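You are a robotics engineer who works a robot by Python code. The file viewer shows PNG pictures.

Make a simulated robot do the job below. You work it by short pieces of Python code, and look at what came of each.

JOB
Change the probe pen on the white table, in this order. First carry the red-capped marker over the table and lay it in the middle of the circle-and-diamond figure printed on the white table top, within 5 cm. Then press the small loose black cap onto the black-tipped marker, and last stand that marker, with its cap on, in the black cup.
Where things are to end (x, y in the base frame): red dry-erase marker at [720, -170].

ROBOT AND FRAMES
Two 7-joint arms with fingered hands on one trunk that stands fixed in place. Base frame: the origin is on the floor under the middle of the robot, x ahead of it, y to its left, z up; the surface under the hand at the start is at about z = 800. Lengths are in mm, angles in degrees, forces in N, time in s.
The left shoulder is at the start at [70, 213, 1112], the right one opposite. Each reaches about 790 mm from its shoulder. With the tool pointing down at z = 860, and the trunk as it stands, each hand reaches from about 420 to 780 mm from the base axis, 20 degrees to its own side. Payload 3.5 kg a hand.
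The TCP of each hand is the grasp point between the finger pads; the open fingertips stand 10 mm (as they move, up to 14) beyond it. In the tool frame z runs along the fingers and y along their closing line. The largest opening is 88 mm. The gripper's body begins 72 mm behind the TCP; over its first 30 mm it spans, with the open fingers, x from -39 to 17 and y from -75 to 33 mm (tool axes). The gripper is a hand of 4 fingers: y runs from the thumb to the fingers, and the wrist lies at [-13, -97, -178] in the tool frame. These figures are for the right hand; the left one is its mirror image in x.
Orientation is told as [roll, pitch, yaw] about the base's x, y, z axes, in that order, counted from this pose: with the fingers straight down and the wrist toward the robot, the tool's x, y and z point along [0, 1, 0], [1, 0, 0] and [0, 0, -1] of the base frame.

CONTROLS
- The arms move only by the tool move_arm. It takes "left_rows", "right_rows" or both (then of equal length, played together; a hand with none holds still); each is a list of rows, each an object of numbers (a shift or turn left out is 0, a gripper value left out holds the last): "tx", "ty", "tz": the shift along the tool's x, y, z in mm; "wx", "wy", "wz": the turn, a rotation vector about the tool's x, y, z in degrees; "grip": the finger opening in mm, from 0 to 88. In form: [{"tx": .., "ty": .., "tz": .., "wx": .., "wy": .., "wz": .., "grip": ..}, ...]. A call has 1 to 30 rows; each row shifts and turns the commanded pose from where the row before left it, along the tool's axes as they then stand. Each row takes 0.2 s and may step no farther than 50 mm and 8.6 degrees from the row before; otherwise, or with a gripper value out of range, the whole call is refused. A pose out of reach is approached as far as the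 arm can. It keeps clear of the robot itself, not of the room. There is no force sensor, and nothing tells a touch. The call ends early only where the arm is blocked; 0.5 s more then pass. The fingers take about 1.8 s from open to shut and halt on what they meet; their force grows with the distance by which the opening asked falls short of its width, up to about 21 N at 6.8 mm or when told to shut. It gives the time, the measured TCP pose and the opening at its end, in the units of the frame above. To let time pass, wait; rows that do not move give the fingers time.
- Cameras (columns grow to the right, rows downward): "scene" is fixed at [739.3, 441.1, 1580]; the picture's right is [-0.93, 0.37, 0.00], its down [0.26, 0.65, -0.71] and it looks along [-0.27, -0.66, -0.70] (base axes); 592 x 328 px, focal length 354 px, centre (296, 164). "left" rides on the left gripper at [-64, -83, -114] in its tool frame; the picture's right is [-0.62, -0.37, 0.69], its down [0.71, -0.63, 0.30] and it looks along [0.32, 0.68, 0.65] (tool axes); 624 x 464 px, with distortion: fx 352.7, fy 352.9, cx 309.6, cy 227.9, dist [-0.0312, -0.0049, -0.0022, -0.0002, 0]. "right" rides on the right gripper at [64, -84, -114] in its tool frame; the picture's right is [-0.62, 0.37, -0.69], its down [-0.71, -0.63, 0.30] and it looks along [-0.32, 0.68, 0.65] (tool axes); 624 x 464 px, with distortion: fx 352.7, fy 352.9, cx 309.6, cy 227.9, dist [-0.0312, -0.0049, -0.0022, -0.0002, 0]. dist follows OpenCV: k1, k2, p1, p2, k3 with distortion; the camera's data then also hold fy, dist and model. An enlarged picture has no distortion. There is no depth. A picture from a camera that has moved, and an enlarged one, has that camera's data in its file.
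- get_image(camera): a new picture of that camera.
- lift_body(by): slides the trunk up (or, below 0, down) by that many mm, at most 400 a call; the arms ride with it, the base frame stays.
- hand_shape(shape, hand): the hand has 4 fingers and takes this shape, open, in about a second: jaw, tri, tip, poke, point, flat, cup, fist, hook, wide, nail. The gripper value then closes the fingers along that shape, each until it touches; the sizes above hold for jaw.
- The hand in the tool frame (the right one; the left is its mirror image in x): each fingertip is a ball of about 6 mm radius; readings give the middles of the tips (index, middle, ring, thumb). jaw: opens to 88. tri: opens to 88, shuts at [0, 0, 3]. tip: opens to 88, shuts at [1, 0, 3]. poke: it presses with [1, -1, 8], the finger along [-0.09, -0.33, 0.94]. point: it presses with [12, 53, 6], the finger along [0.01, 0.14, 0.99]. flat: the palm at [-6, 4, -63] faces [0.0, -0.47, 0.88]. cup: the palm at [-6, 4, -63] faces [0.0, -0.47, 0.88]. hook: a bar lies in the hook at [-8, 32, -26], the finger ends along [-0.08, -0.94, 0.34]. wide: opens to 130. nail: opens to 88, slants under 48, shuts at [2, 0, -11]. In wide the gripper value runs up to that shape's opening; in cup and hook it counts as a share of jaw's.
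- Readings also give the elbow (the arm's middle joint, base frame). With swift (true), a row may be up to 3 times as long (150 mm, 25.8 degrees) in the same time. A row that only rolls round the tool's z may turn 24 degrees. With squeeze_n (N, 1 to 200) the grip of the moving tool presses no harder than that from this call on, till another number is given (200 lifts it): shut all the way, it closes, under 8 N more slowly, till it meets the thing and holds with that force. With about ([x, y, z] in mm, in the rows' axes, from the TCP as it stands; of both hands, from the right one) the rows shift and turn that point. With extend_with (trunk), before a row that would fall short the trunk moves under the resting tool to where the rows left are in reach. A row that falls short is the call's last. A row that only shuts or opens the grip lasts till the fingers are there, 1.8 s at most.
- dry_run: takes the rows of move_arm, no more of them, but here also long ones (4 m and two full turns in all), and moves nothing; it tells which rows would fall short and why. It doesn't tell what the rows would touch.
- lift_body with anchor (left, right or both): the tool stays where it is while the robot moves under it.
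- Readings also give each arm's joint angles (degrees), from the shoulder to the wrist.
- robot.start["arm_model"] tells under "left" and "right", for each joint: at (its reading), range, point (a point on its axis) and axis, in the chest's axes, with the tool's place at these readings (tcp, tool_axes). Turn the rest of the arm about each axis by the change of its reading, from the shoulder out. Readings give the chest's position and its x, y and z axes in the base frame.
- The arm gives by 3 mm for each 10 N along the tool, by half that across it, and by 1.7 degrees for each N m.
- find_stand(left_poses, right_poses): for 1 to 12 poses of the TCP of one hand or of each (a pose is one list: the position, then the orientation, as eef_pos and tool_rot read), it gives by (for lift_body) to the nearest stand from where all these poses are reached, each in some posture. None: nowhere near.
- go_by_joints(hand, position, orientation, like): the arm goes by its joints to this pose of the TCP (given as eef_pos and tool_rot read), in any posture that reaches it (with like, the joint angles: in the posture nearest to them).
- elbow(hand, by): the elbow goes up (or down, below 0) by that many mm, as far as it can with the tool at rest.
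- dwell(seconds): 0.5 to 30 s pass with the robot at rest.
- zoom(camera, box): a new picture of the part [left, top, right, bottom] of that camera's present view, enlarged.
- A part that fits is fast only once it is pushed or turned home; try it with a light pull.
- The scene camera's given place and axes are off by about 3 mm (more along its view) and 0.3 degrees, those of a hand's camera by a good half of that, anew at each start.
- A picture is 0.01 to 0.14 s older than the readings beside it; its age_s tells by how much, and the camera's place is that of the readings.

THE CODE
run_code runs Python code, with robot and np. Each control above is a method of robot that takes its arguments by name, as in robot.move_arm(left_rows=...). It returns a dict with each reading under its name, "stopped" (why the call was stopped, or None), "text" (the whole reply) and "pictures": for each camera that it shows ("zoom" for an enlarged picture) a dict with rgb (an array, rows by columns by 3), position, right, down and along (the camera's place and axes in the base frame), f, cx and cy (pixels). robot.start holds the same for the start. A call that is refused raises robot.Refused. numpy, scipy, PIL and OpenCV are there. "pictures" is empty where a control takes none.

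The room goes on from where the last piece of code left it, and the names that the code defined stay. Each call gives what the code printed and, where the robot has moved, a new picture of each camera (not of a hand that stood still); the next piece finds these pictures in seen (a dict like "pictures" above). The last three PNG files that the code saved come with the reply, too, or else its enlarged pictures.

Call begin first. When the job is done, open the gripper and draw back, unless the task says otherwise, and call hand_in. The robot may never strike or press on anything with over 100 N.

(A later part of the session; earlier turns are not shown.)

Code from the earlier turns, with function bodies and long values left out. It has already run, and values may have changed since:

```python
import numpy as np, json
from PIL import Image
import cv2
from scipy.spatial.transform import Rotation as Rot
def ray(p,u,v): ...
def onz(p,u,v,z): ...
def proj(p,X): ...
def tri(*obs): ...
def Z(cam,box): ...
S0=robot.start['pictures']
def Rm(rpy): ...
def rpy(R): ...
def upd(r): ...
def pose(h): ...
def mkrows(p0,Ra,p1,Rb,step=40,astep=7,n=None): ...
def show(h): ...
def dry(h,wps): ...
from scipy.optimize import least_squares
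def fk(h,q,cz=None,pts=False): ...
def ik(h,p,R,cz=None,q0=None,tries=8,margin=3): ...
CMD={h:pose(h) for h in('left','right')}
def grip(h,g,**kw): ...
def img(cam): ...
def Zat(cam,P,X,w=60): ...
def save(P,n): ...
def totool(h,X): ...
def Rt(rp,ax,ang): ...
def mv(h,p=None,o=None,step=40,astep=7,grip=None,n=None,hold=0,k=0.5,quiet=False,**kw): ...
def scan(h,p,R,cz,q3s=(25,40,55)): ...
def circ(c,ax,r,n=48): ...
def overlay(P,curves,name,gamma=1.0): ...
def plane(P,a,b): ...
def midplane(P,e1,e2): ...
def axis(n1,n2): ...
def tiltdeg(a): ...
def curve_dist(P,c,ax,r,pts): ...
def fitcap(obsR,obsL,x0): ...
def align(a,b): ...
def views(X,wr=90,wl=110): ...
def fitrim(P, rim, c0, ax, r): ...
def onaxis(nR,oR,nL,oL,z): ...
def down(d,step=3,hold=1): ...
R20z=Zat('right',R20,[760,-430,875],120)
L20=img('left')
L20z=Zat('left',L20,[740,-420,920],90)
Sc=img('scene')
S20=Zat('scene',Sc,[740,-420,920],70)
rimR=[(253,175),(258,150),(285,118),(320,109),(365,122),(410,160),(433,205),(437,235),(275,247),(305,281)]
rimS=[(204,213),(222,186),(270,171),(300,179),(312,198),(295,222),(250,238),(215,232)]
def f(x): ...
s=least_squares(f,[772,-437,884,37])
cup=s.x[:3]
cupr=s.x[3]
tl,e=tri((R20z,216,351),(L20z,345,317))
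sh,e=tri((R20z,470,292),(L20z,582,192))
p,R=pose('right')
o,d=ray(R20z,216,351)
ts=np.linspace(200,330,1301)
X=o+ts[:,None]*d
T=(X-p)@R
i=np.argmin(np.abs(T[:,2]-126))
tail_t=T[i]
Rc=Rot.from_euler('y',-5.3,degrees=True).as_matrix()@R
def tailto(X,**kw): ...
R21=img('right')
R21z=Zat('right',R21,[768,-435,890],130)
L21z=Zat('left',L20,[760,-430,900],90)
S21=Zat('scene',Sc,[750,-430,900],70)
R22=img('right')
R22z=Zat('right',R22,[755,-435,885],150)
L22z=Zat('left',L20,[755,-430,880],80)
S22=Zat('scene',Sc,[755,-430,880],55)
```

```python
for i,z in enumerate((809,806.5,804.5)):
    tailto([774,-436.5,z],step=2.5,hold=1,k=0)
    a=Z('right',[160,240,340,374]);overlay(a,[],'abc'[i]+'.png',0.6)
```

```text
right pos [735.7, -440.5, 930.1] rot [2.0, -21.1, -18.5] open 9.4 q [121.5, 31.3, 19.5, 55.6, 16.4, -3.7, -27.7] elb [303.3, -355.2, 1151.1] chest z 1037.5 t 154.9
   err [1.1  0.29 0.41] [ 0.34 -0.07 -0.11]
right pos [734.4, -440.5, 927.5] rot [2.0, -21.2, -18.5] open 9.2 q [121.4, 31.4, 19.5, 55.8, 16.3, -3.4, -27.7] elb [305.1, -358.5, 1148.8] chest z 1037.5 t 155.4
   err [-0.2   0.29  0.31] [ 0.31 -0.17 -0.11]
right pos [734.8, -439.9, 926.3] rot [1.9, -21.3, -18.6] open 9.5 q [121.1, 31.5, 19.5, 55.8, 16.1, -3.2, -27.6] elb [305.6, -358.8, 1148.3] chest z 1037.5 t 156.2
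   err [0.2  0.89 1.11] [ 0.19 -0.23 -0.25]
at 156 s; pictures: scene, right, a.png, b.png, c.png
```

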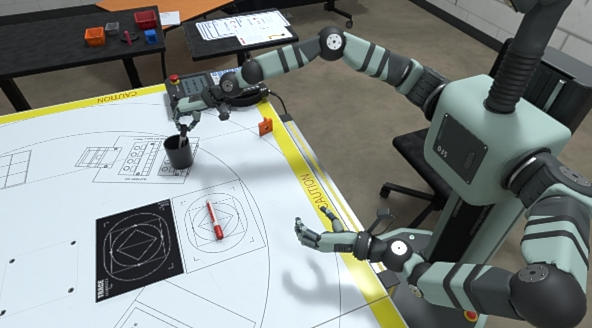

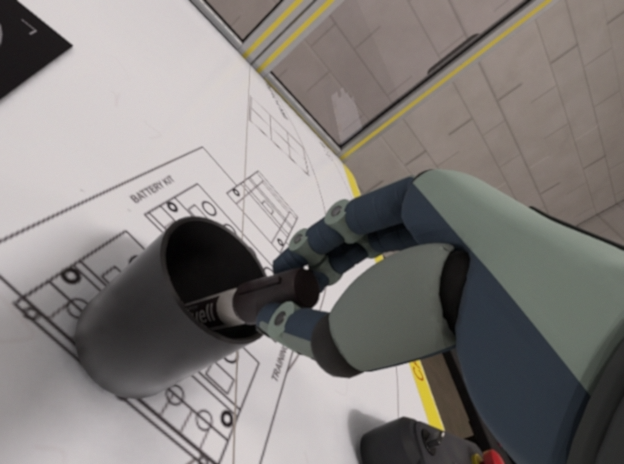

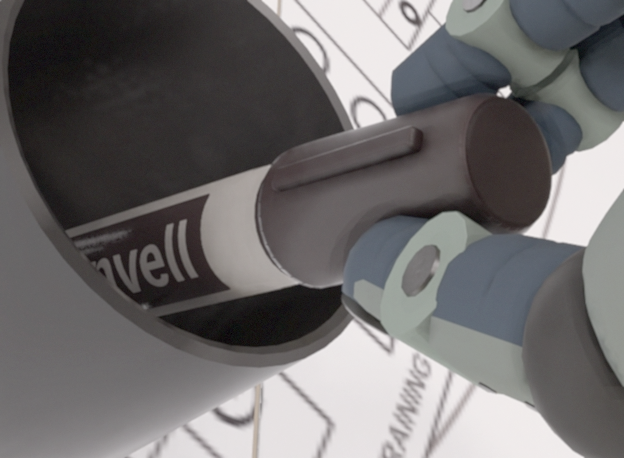

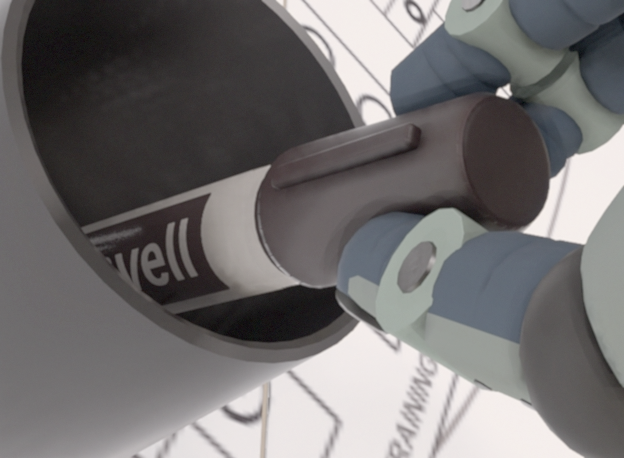

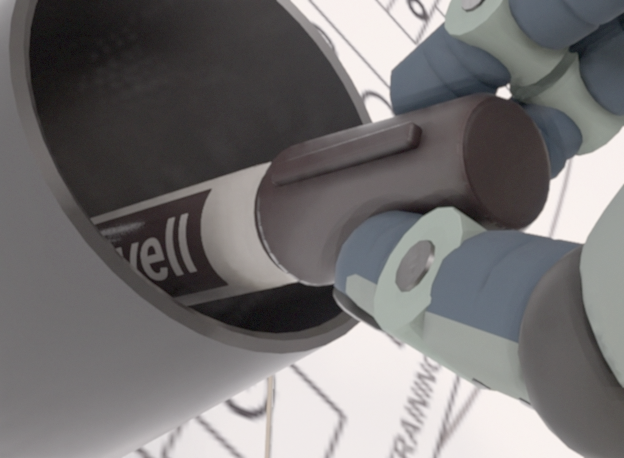

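```python
grip('right',14,squeeze_n=3);grip('right',22);grip('right',34);grip('right',46)
r=upd(robot.dwell(seconds=1))
a=Z('right',[100,200,380,410]);overlay(a,[],'a.png',0.6)
p,R=CMD['right']
r=mv('right',p-R[:,2]*55,None,step=8,k=0)
r=mv('right',[660,-410,1010],None,step=20,hold=2)
R23=img('right');R23z=Zat('right',R23,[755,-435,875],130);overlay(R23z,[],'b.png',0.6)
L23z=Zat('left',L20,[755,-430,880],80);overlay(L23z,[],'c.png',0.7)
```

```text
right open 16.1 tips [[8.0, 13.5, 3.9], [-7.2, 11.6, 3.0], [-21.5, -4.3, -55.1], [0.8, -14.7, 2.4]] pos [735.7, -441.1, 925.4] [1.8, -21.1, -18.5] None
right open 22.3 tips [[7.9, 16.7, 3.8], [-6.6, 17.3, 2.5], [-20.6, -5.6, -47.5], [0.0, -18.5, 3.0]] pos [735.7, -441.3, 925.4] [1.8, -21.1, -18.5] None
right open 32.7 tips [[7.2, 23.2, 3.2], [-6.9, 23.4, 3.2], [-20.6, -5.6, -47.5], [0.3, -24.2, 3.4]] pos [735.8, -441.3, 925.5] [1.8, -21.1, -18.5] None
right open 44.2 tips [[7.3, 29.1, 3.3], [-7.1, 28.6, 2.5], [-20.6, -5.6, -47.5], [0.3, -28.4, 3.3]] pos [735.8, -441.3, 925.5] [1.8, -21.1, -18.5] None
right pos [716.2, -436.7, 977.0] rot [1.8, -21.2, -18.5] open 44.6 q [131.0, 32.3, 17.9, 62.5, 20.2, -4.6, -28.3] elb [278.2, -361.0, 1183.6] chest z 1037.5 t 162.4
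   err [ 0.92 -0.63  0.53] [ 0.14 -0.11 -0.19]
right pos [658.7, -410.1, 1010.5] rot [1.8, -21.2, -18.5] open 44.6 q [146.3, 36.7, 18.3, 82.7, 28.9, 2.8, -28.2] elb [227.5, -383.1, 1225.7] chest z 1037.9 t 164.1
   err [-1.3 -0.1  0.5] [ 0.14 -0.11 -0.19]
at 164 s; pictures: scene, right, a.png, b.png, c.png
```

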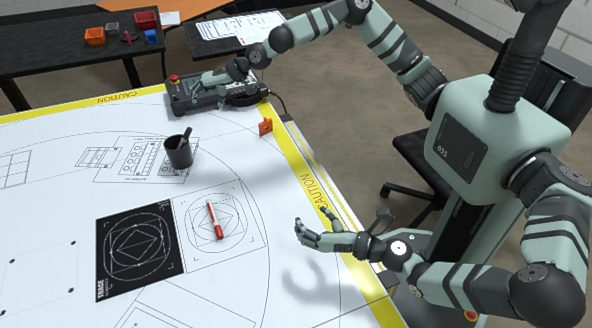

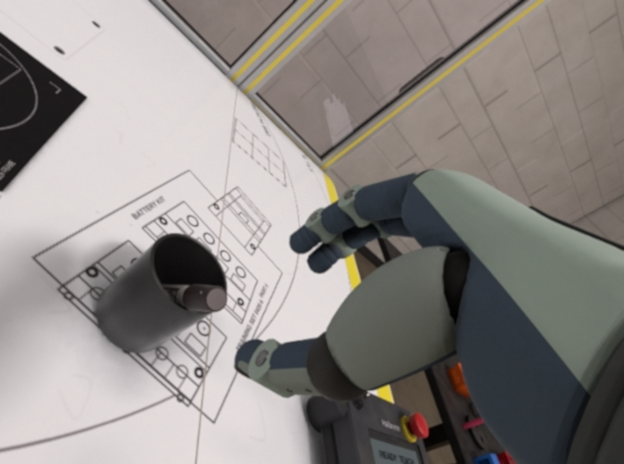

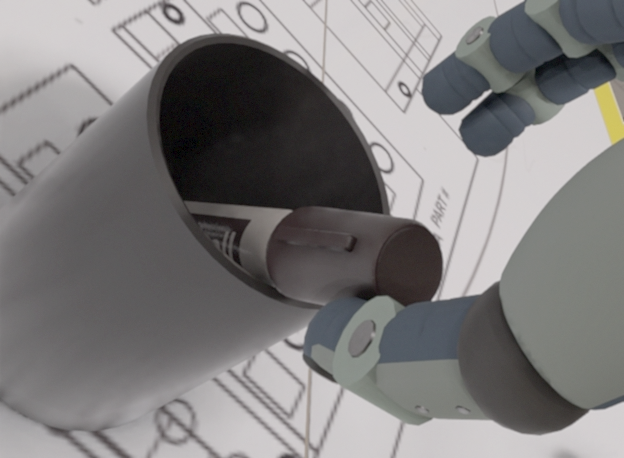

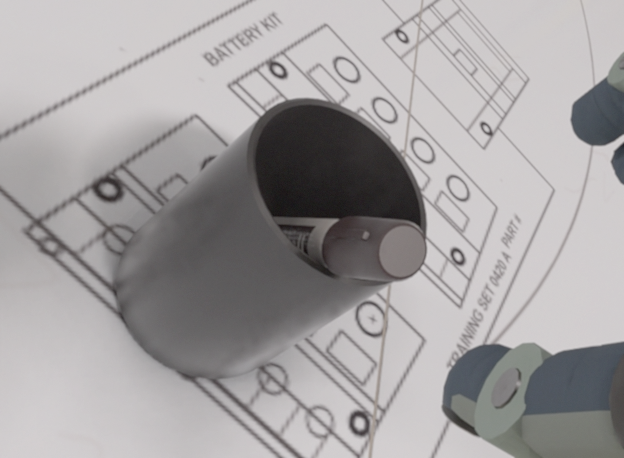

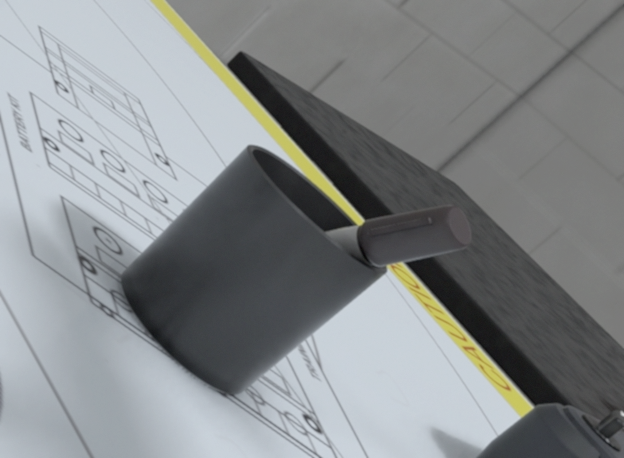

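```python
top,e=tri((R23z,401,251),(L23z,459,226));mo,e2=tri((R23z,345,248),(L23z,369,243));print(top,e,mo,e2,np.degrees(np.arccos((top-mo)[2]/np.linalg.norm(top-mo))))
r=upd(robot.dwell(seconds=5))
R24z=Zat('right',R23,[745,-435,890],60);overlay(R24z,[],'a.png',0.6)
S24=Zat('scene',Sc,[755,-430,880],45);overlay(S24,[],'b.png',0.7)
S25=Zat('scene',Sc,[722,-172,800],55);overlay(S25,[],'c.png',1)
```

```text
[ 713.48 -432.79  925.99] [0.5, 0.5] [ 733.21 -433.76  894.96] [0.0, 0.0] 32.47090547900738
at 169 s; pictures: scene, a.png, b.png, c.png
```

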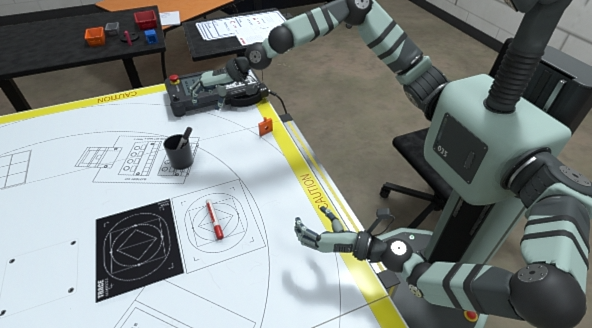

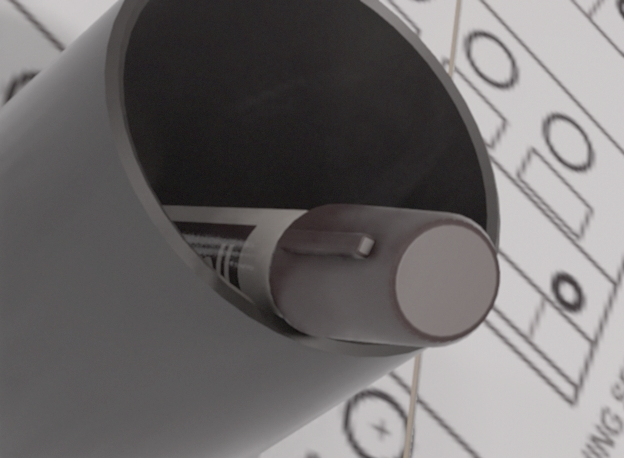

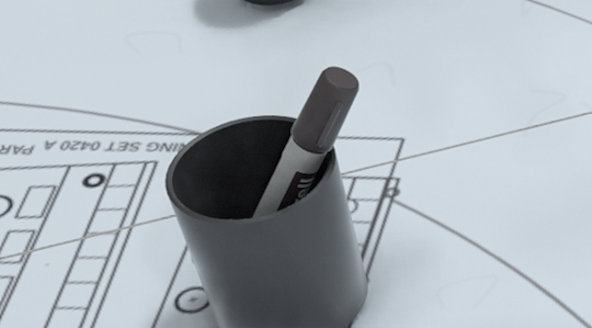

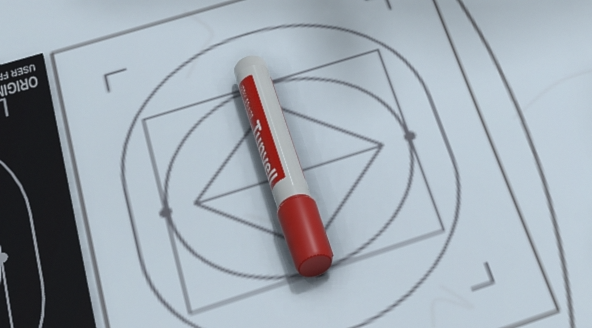

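```python
r=mv('right',[530,-370,1060],[0,-5,-10],step=25,astep=5,grip=88)
r=mv('left',[500,130,1010],[-60,0,10],step=25,astep=5,grip=88,hold=2)
r=upd(robot.dwell(seconds=3))
Sf=img('scene')
a=onz(S25,316,264,810.5);b=onz(S25,250,64,809.5);print('red centre (scene)',(a+b)/2,'figure centre (scene)',(onz(S25,196,204,800)+onz(S25,382,146,800))/2)
d=np.abs(cv2.GaussianBlur(Sf['rgb'],(3,3),0).astype(int)-cv2.GaussianBlur(S0['scene']['rgb'],(3,3),0)).max(2)
Image.fromarray(np.clip(d*4,0,255).astype(np.uint8)).resize((1184,656)).save('a.png')
save(Z('scene',[140,60,330,260]),'b.png')
```

```text
right pos [529.3, -370.5, 1060.9] rot [0.2, -4.9, -9.7] open 82.2 q [170.1, 38.3, 16.2, 97.2, 45.1, -19.6, -34.4] elb [137.5, -389.0, 1269.4] chest z 1037.6 t 170.8
   err [-0.7 -0.5  0.9] [0.21 0.06 0.32]
left pos [499.3, 131.8, 1011.3] rot [-60.2, 0.0, 9.9] open 81.3 q [161.3, 49.3, 13.9, 127.2, -3.7, 4.9, 9.8] elb [160.7, 432.0, 1215.8] chest z 1037.2 t 173.3
   err [-0.7  1.8  1.3] [-0.2  -0.03 -0.1 ]
red centre (scene) [ 728.45 -174.72  810.  ] figure centre (scene) [ 726.3  -171.69  800.  ]
at 178 s; pictures: scene, right, left, a.png, b.png
```

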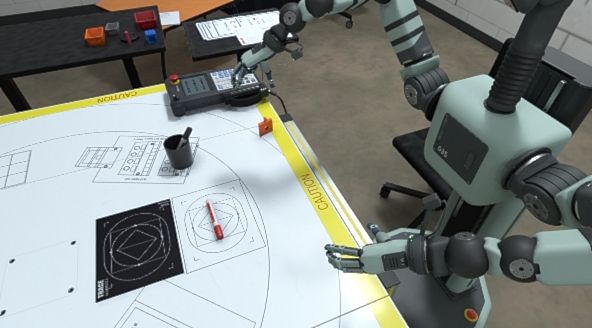

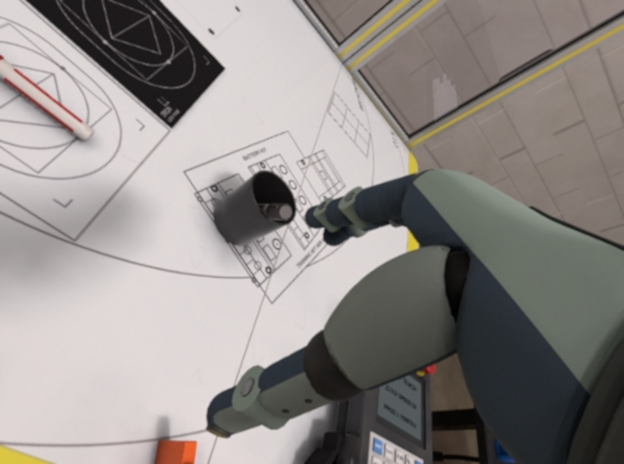

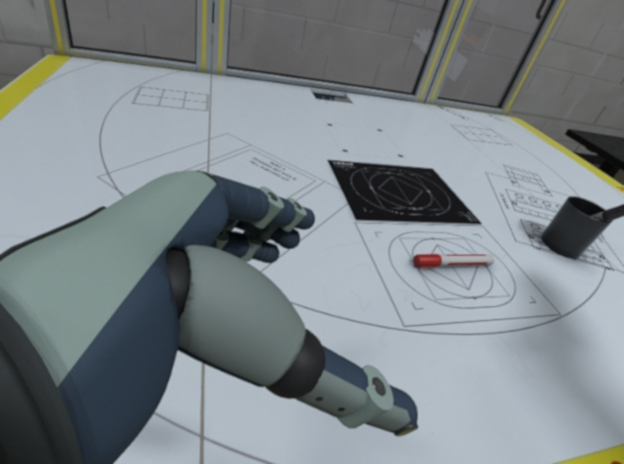

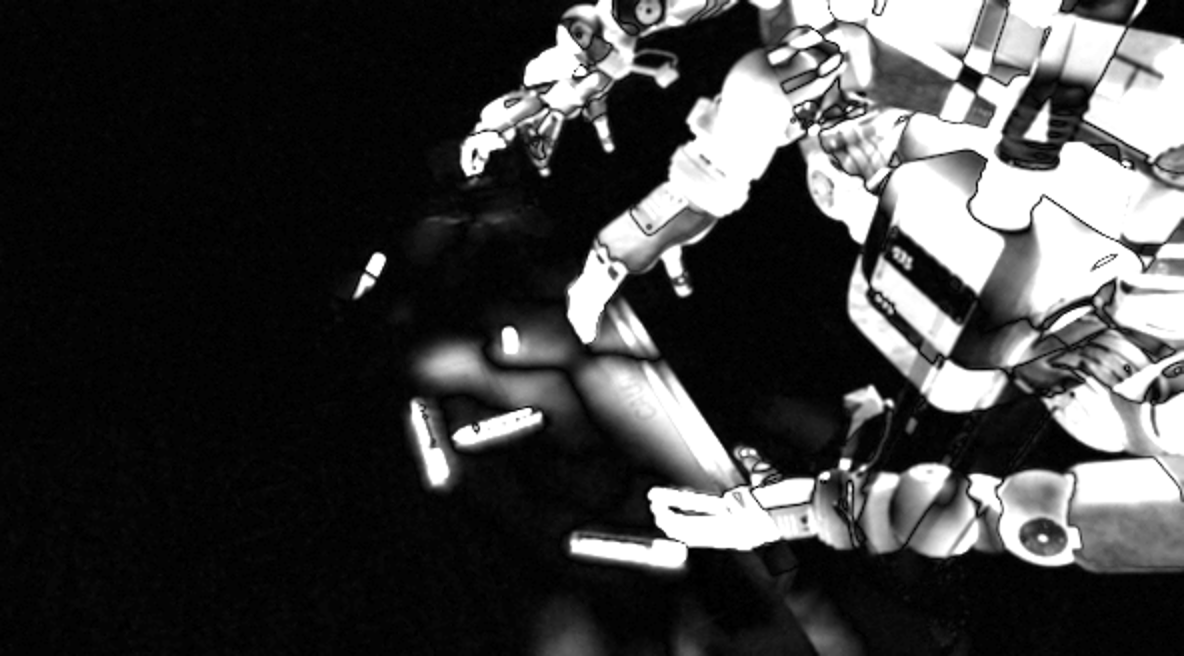

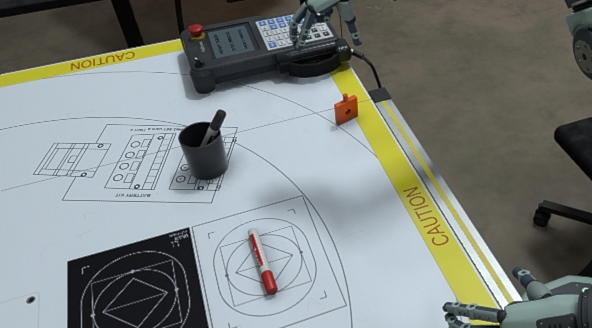

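Request:
hand_in()

```text
Handed in.
```

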